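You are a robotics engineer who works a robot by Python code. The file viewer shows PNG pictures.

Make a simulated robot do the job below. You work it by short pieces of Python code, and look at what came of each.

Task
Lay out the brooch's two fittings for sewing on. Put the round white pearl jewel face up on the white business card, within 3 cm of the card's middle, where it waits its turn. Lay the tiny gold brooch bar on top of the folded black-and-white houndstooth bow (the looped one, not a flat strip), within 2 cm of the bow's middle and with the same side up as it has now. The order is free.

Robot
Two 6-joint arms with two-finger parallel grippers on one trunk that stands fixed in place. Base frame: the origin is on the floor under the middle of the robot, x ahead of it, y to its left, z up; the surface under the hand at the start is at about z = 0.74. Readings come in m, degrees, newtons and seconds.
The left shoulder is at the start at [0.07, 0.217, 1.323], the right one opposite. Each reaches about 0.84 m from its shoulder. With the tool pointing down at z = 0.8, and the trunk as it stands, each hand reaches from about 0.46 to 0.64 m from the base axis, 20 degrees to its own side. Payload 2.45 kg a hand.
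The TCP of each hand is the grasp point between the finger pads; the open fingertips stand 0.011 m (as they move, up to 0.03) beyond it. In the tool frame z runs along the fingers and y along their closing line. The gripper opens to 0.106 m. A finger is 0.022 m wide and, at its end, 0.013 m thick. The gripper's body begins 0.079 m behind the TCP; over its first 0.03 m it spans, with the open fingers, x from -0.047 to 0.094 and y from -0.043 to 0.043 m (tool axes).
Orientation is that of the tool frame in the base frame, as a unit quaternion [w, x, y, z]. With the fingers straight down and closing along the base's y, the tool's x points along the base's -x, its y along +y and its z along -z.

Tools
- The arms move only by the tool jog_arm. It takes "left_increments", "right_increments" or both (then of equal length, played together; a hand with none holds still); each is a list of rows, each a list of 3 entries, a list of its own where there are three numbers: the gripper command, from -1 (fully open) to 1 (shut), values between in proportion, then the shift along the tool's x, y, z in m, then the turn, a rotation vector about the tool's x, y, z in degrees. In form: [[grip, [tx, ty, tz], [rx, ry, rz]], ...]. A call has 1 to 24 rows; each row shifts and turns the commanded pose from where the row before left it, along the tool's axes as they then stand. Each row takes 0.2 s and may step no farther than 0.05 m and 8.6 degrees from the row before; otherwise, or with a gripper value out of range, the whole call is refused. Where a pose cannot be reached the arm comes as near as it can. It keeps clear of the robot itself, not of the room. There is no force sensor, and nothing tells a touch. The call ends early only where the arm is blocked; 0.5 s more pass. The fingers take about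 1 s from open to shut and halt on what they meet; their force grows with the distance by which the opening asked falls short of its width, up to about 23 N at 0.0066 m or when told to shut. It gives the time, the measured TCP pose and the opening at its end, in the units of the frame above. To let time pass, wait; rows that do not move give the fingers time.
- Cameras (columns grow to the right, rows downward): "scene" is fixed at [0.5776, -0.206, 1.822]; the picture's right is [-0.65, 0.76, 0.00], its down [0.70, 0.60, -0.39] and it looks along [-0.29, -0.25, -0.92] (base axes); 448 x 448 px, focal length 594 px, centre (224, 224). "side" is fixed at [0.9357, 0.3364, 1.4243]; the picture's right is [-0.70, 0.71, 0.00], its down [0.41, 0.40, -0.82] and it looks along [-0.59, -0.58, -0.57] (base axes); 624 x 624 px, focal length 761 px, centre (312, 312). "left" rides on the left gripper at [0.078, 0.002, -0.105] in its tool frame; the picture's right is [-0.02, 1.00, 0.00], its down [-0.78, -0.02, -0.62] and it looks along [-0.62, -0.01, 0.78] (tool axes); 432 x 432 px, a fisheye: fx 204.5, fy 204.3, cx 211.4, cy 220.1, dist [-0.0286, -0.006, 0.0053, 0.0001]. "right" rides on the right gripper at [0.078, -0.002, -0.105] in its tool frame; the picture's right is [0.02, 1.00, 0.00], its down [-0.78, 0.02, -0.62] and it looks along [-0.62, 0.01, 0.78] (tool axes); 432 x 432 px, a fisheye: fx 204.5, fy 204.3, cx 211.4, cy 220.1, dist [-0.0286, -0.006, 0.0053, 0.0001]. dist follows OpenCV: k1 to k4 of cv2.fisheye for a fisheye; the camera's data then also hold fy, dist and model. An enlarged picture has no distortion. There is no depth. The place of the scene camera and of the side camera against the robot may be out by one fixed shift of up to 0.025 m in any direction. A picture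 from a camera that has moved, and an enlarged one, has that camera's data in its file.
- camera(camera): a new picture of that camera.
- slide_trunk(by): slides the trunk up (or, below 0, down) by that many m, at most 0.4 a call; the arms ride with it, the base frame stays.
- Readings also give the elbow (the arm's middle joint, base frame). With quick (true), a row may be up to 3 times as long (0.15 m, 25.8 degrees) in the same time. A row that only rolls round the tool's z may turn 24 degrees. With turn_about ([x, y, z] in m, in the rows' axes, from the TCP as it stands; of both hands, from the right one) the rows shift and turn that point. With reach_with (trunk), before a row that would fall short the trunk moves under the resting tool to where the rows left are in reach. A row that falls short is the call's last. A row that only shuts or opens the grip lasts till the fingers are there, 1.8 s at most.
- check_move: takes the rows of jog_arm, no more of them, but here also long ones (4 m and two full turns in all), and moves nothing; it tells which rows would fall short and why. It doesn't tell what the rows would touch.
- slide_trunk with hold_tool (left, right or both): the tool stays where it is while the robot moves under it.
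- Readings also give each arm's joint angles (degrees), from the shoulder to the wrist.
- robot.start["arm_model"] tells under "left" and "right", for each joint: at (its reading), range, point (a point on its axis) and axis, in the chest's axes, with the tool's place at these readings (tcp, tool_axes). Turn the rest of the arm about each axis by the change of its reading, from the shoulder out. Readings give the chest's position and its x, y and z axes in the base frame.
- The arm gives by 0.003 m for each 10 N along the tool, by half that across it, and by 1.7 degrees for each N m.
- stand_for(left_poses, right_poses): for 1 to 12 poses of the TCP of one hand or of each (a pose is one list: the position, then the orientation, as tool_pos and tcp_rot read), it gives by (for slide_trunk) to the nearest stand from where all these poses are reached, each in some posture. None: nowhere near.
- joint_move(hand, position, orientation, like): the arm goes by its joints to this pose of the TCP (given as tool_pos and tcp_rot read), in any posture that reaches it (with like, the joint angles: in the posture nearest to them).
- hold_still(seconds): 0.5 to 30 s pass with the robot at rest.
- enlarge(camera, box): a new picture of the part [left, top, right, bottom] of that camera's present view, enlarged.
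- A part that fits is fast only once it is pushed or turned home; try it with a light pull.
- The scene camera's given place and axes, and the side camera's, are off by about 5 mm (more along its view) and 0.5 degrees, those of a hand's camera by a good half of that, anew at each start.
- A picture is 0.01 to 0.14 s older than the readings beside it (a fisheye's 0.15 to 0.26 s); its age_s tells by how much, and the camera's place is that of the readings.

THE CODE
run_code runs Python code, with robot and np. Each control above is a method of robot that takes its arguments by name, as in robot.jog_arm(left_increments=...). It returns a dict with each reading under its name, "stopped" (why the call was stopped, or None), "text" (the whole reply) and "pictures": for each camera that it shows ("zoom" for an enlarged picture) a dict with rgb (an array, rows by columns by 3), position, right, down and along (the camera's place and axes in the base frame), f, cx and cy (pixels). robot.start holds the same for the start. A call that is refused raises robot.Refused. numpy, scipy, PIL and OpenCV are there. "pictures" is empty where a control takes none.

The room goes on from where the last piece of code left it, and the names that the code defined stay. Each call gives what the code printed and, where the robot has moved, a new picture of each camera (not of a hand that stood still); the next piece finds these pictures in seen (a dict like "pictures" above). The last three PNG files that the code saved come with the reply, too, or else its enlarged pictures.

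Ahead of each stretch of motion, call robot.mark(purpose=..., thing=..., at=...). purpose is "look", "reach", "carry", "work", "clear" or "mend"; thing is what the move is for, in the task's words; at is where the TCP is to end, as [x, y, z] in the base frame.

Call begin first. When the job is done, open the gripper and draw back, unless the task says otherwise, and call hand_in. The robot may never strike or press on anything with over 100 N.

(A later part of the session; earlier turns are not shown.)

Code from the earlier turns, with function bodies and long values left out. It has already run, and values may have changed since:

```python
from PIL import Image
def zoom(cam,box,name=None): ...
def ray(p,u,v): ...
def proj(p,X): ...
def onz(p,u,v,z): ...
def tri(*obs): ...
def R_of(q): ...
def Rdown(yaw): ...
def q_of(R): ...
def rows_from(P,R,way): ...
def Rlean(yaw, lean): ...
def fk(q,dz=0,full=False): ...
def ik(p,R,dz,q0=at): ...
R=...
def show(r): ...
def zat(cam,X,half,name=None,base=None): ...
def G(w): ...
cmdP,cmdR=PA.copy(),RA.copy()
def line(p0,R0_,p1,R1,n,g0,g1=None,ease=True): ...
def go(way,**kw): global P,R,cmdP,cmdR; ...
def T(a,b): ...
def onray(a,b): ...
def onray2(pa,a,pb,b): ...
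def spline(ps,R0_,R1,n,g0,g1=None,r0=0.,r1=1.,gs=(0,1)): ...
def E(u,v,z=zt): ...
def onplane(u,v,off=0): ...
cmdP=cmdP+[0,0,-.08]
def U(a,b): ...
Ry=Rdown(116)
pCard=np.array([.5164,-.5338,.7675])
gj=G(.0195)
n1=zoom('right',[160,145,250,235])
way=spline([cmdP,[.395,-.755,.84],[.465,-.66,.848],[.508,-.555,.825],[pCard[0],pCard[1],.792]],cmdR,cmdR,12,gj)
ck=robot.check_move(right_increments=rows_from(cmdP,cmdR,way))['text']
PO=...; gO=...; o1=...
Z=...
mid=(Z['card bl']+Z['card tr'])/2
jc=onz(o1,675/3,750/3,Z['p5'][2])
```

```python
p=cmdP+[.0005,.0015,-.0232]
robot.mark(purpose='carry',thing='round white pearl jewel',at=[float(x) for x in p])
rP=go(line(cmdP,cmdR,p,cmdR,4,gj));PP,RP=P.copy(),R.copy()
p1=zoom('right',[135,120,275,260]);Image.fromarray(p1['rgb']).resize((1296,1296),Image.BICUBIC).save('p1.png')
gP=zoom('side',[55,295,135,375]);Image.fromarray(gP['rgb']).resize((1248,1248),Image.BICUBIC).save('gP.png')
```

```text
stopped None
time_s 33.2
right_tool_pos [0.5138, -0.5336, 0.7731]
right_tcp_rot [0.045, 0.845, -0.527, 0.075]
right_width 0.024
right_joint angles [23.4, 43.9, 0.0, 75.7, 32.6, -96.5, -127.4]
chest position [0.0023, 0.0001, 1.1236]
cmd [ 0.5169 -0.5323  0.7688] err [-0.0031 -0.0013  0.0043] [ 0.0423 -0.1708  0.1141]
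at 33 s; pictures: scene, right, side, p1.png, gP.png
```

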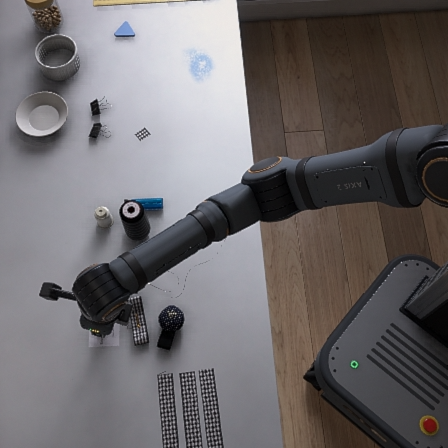

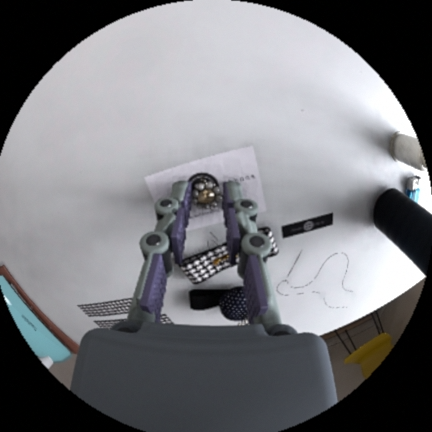

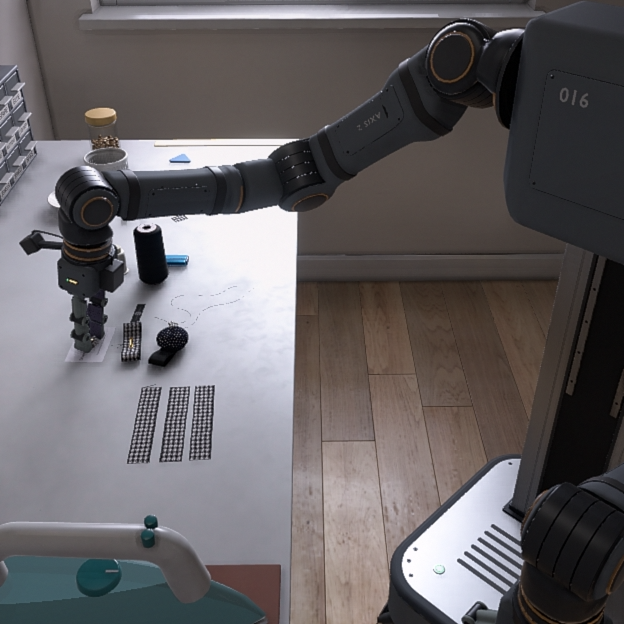

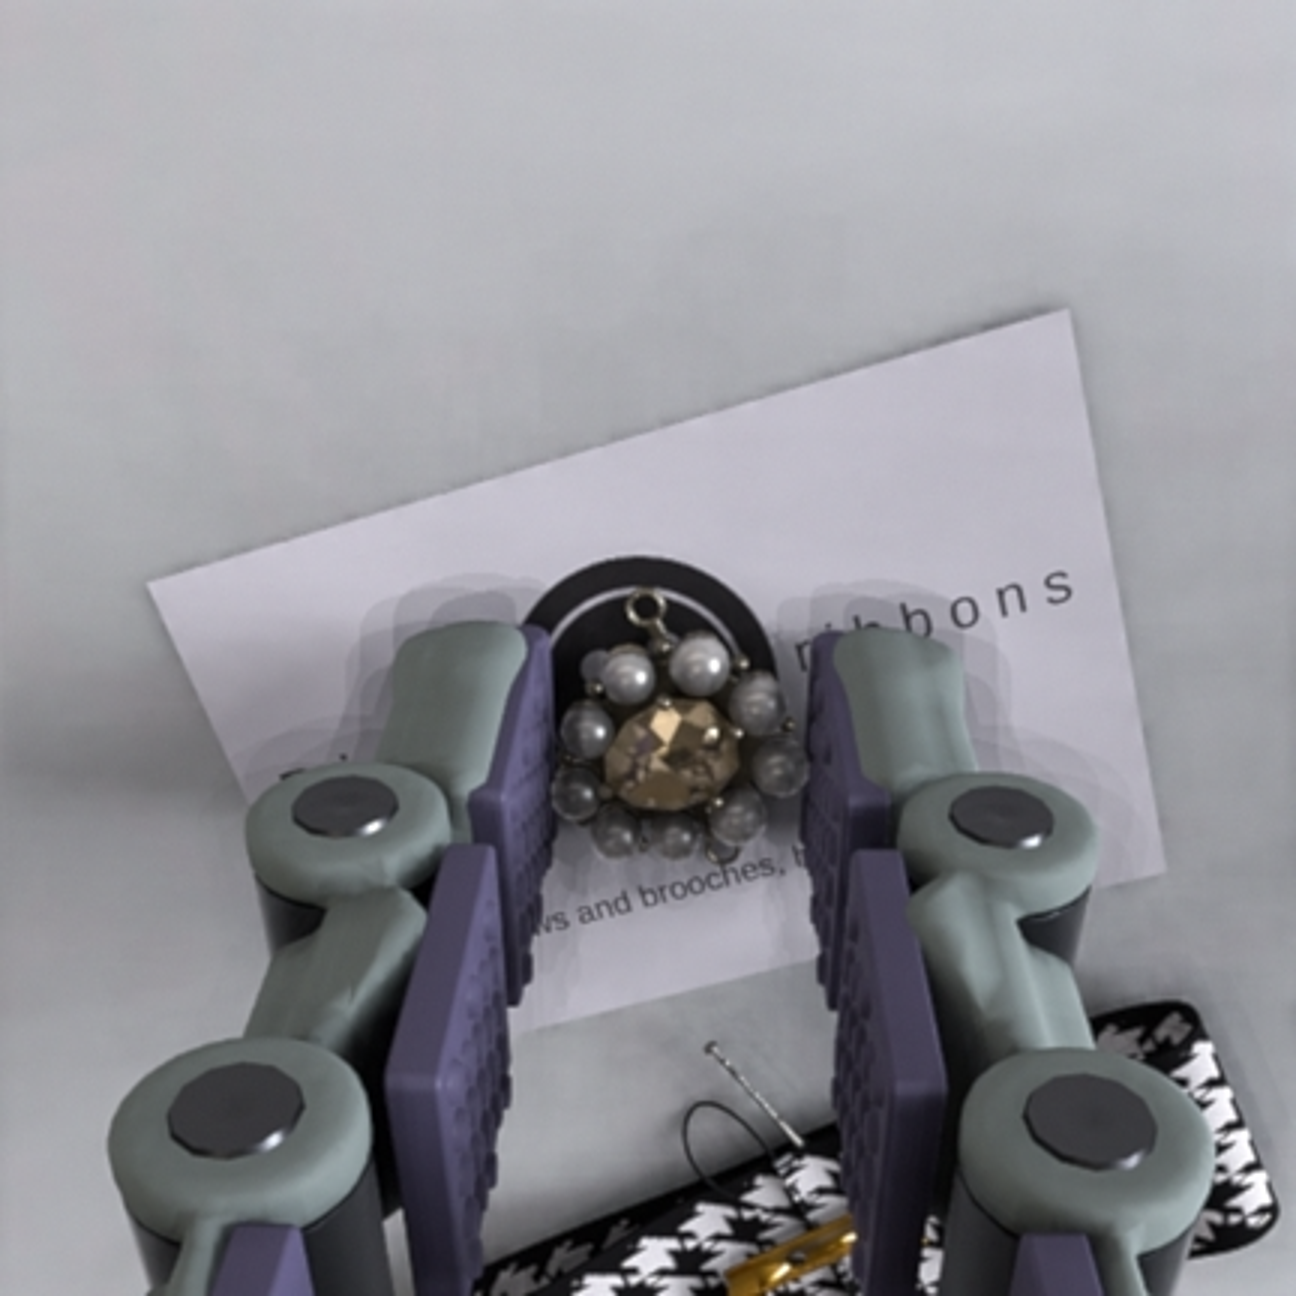

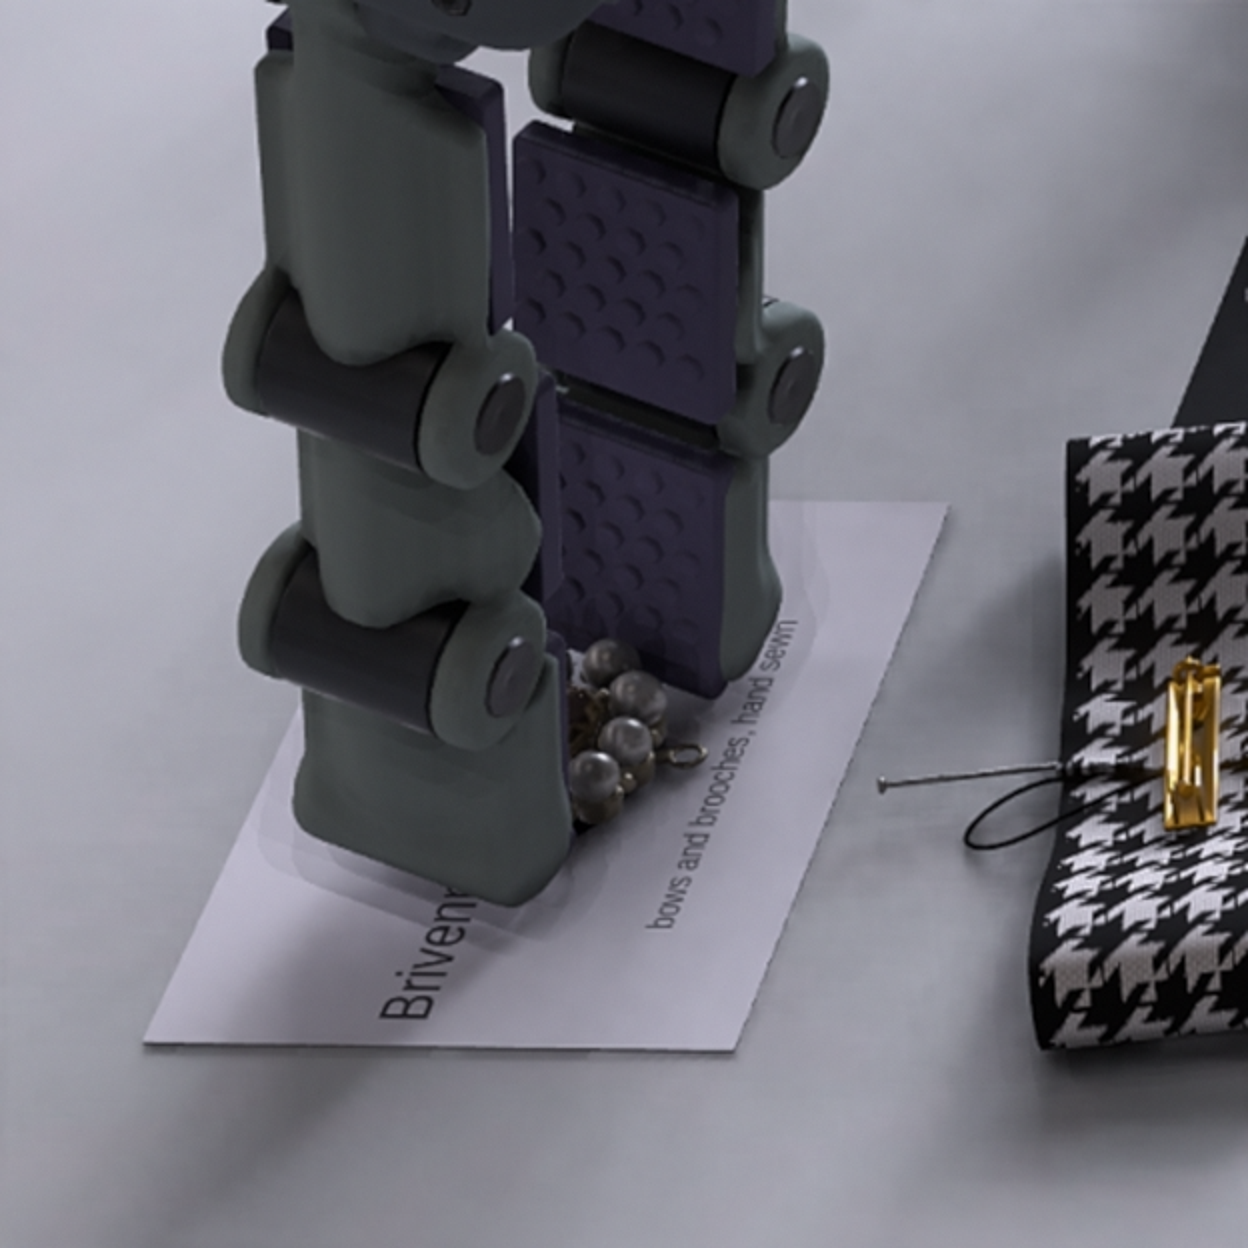

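```python
p0=cmdP.copy()
robot.mark(purpose='clear',thing='round white pearl jewel',at=[float(x) for x in p0+[-.012,.016,.135]])
way=[(G(.025),p0,cmdR),(G(.030),p0+[0,0,.0005],cmdR),(G(.035),p0+[0,0,.001],cmdR),(G(.038),p0+[0,0,.003],cmdR),(G(.040),p0+[0,0,.012],cmdR),(G(.05),p0+[-.001,.001,.032],cmdR),(G(.07),p0+[-.003,.004,.062],cmdR),(G(.09),p0+[-.007,.009,.095],cmdR),(-1,p0+[-.01,.014,.122],cmdR),(-1,p0+[-.012,.016,.135],cmdR)]
ck=robot.check_move(right_increments=rows_from(cmdP,cmdR,way))['text'];print(ck)
if ck.startswith('every row'):
    rQ=go(way)
    cQ=robot.camera(camera='right')['pictures']['right']
    q1=zat('right',[.50,-.515,.74],52,None,cQ);Image.fromarray(q1['rgb']).resize((1296,1296),Image.BICUBIC).save('q1.png')
    gQ=zoom('side',[58,295,158,395]);Image.fromarray(gQ['rgb']).resize((1248,1248),Image.BICUBIC).save('gQ.png')
```

```text
every row is in reach
stopped None
time_s 40.7
right_tool_pos [0.5029, -0.5187, 0.9063]
right_tcp_rot [0.046, 0.845, -0.528, 0.077]
right_width 0.1062
right_joint angles [31.6, 50.9, 0.0, 87.3, 39.7, -114.3, -123.0]
chest position [0.0032, -0.0015, 1.1225]
cmd [ 0.5049 -0.5163  0.9038] err [-0.002  -0.0024  0.0025] [-0.167  -0.309   0.0193]
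at 41 s; pictures: scene, right, side, q1.png, gQ.png
```

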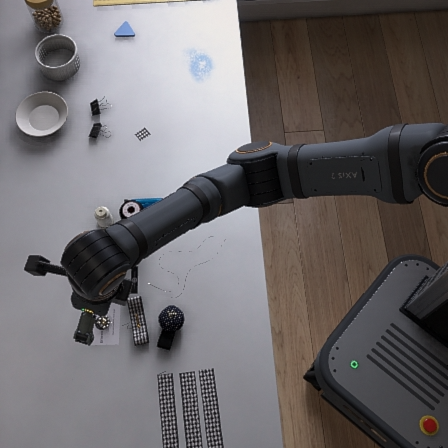

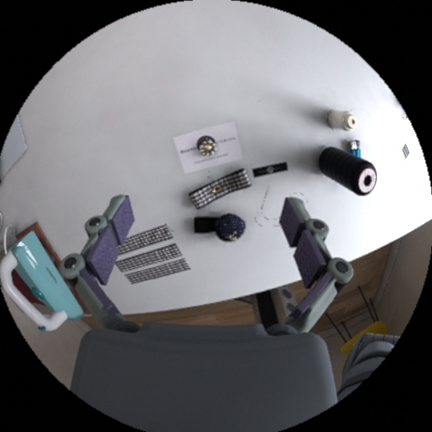

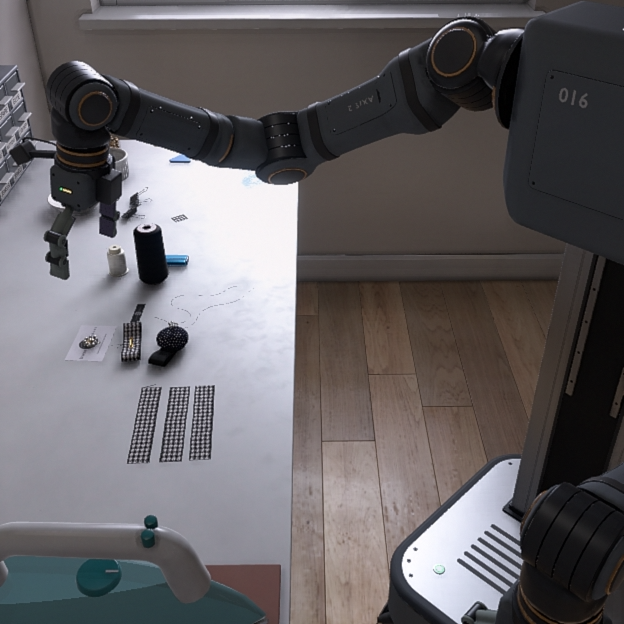

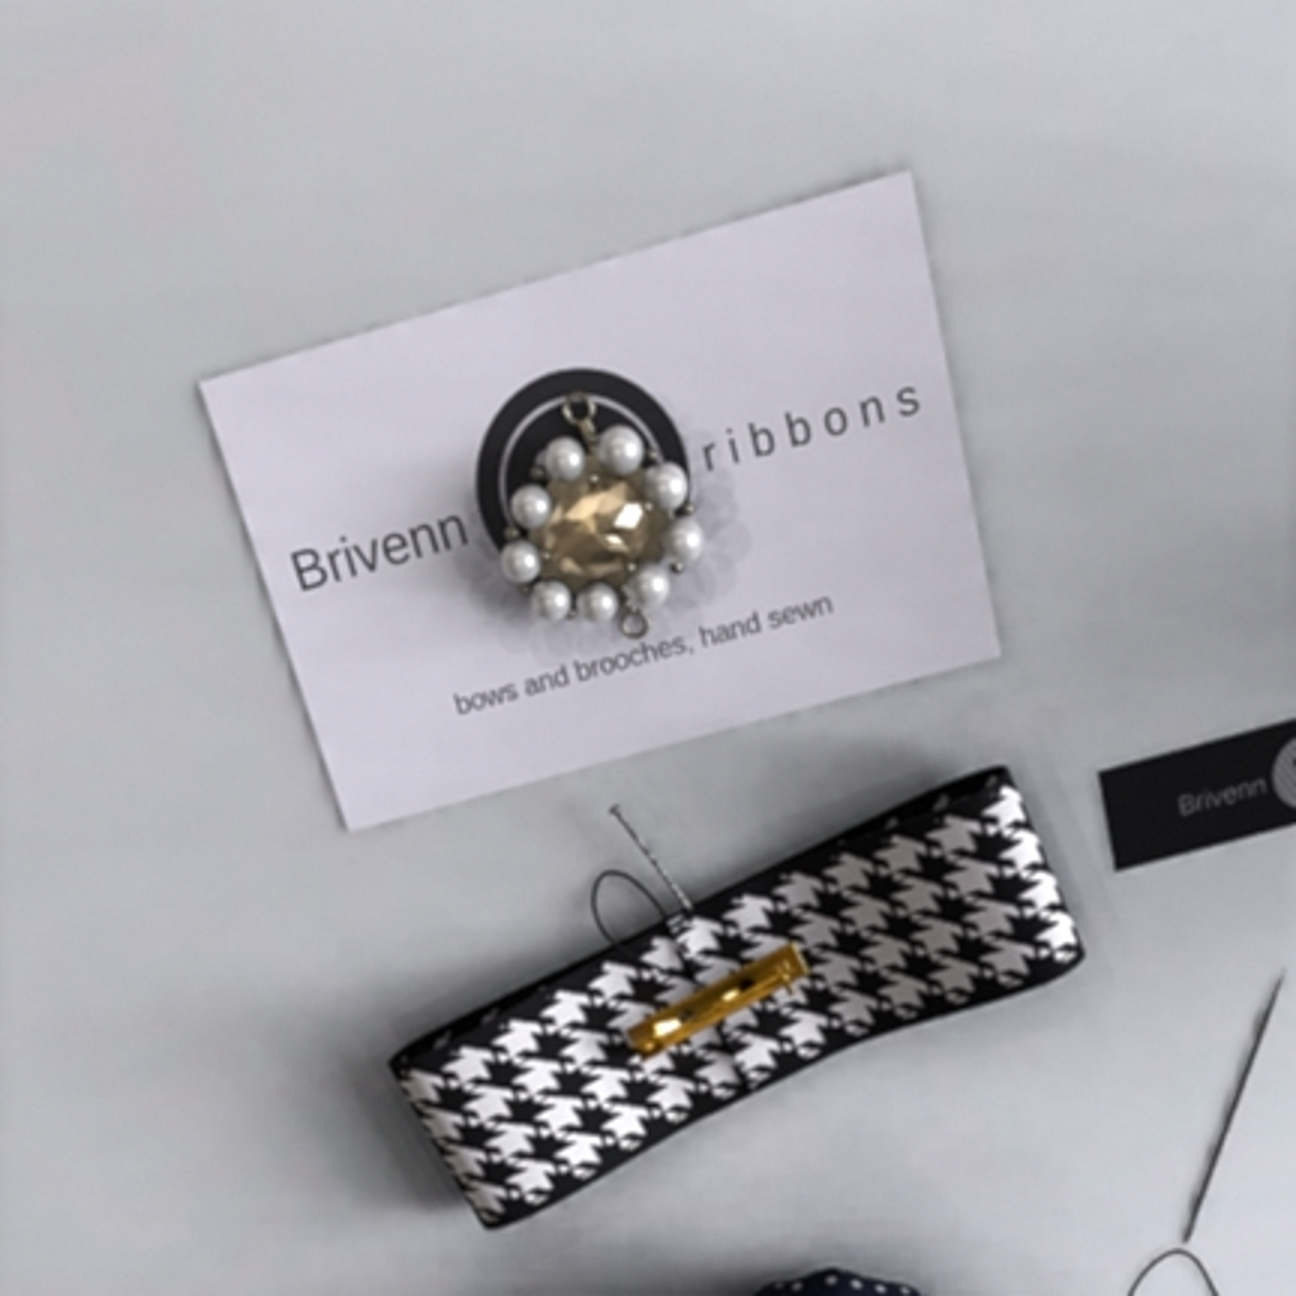

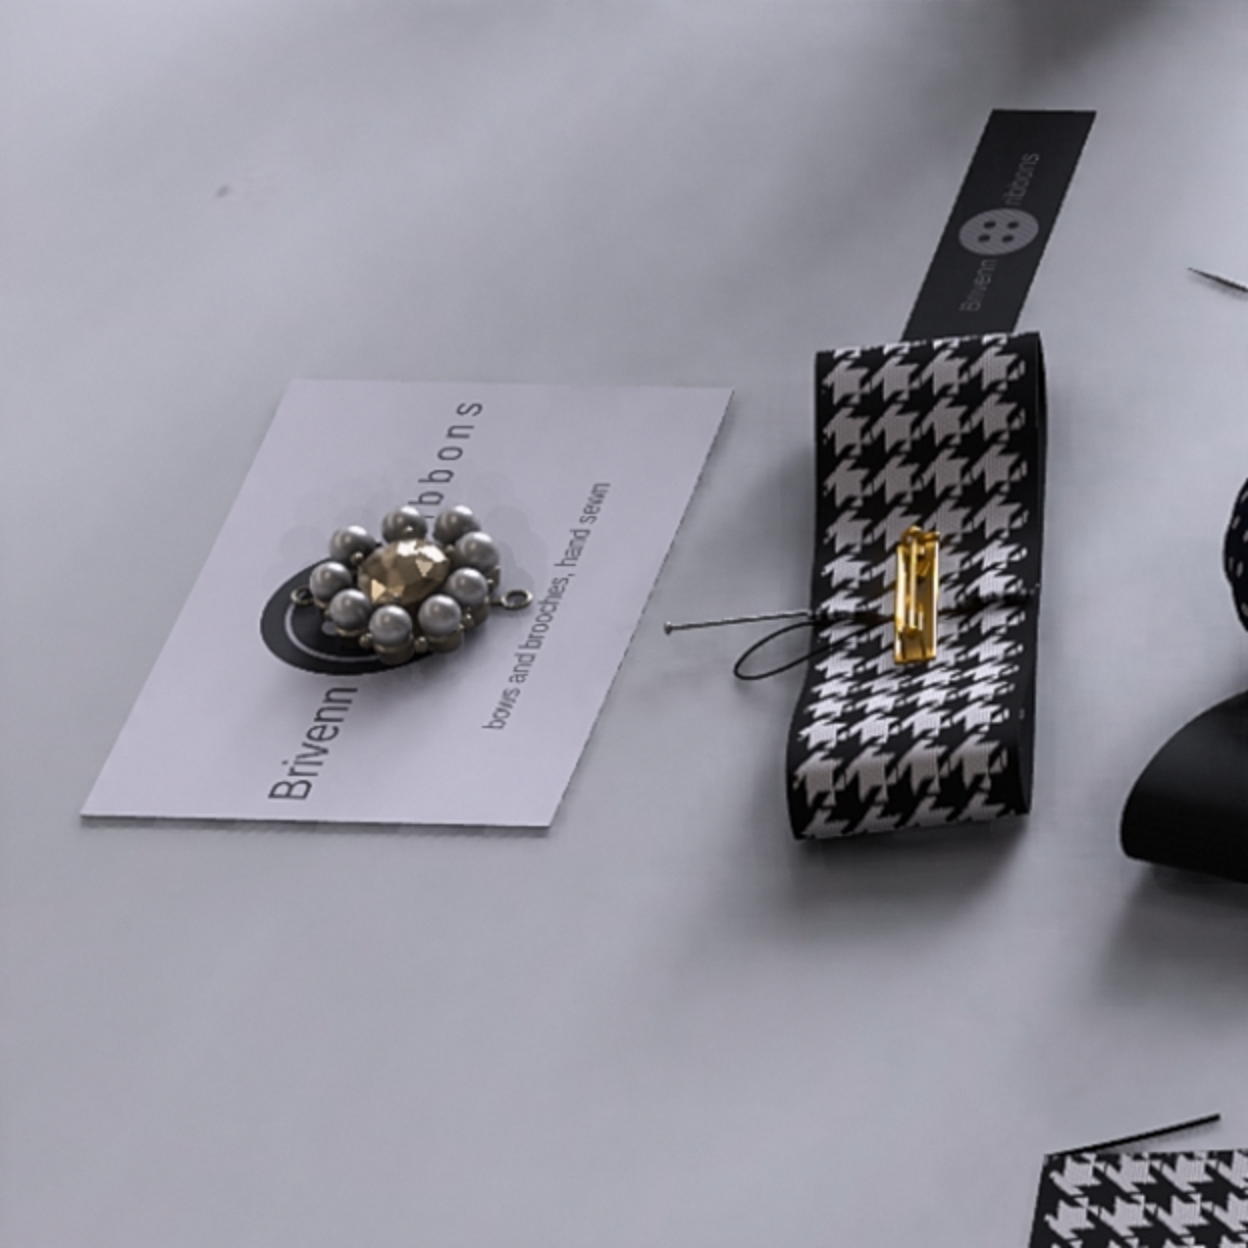

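```python
Z=lambda u,v,z:onz(q1,u/3,v/3,z)
card=np.mean([Z(*p,.739) for p in[(199,383),(909,171),(1001,655),(349,830)]],0)
jew=np.mean([Z(*p,.7445) for p in[(565,457),(621,450),(666,484),(683,539),(650,587),(597,603),(552,602),(519,561),(530,506)]],0)
bow=np.mean([Z(*p,.746) for p in[(390,1062),(1005,768),(1084,958),(490,1229)]],0)
bar=np.mean([Z(*p,.745) for p in[(635,1045),(802,958)]],0)
print('jewel off mm',np.linalg.norm((jew-card)[:2])*1e3,'bar off mm',np.linalg.norm((bar-bow)[:2])*1e3)
w1=zoom('side',[116,328,146,358],'w1.png');w2=zoom('scene',[120,303,156,339],'w2.png')
```

```text
jewel off mm 1.526924640668646 bar off mm 2.2544426291349695
at 41 s; pictures: w1.png, w2.png
```

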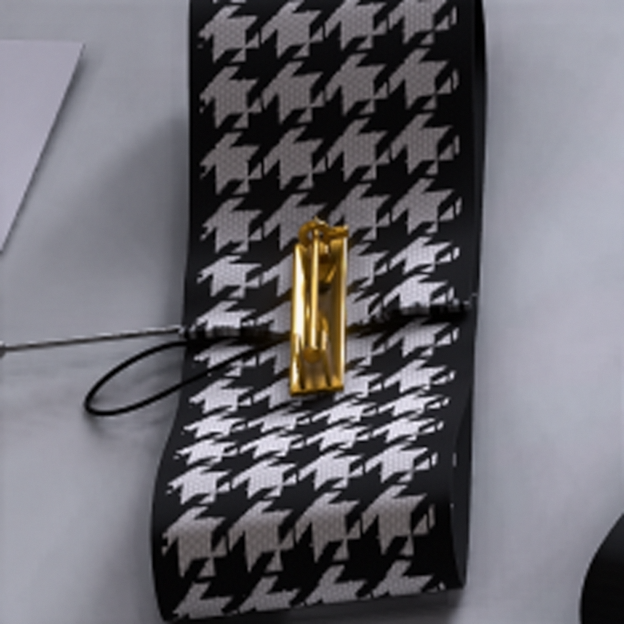

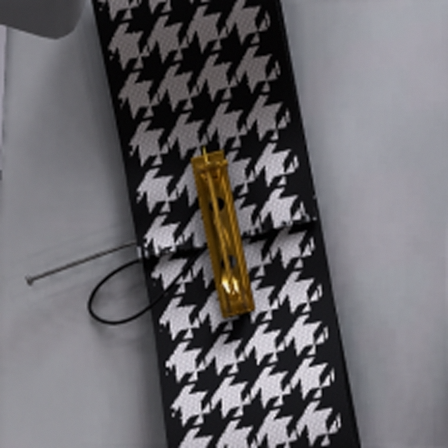

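Request:
hand_in()

```text
Handed in.
```

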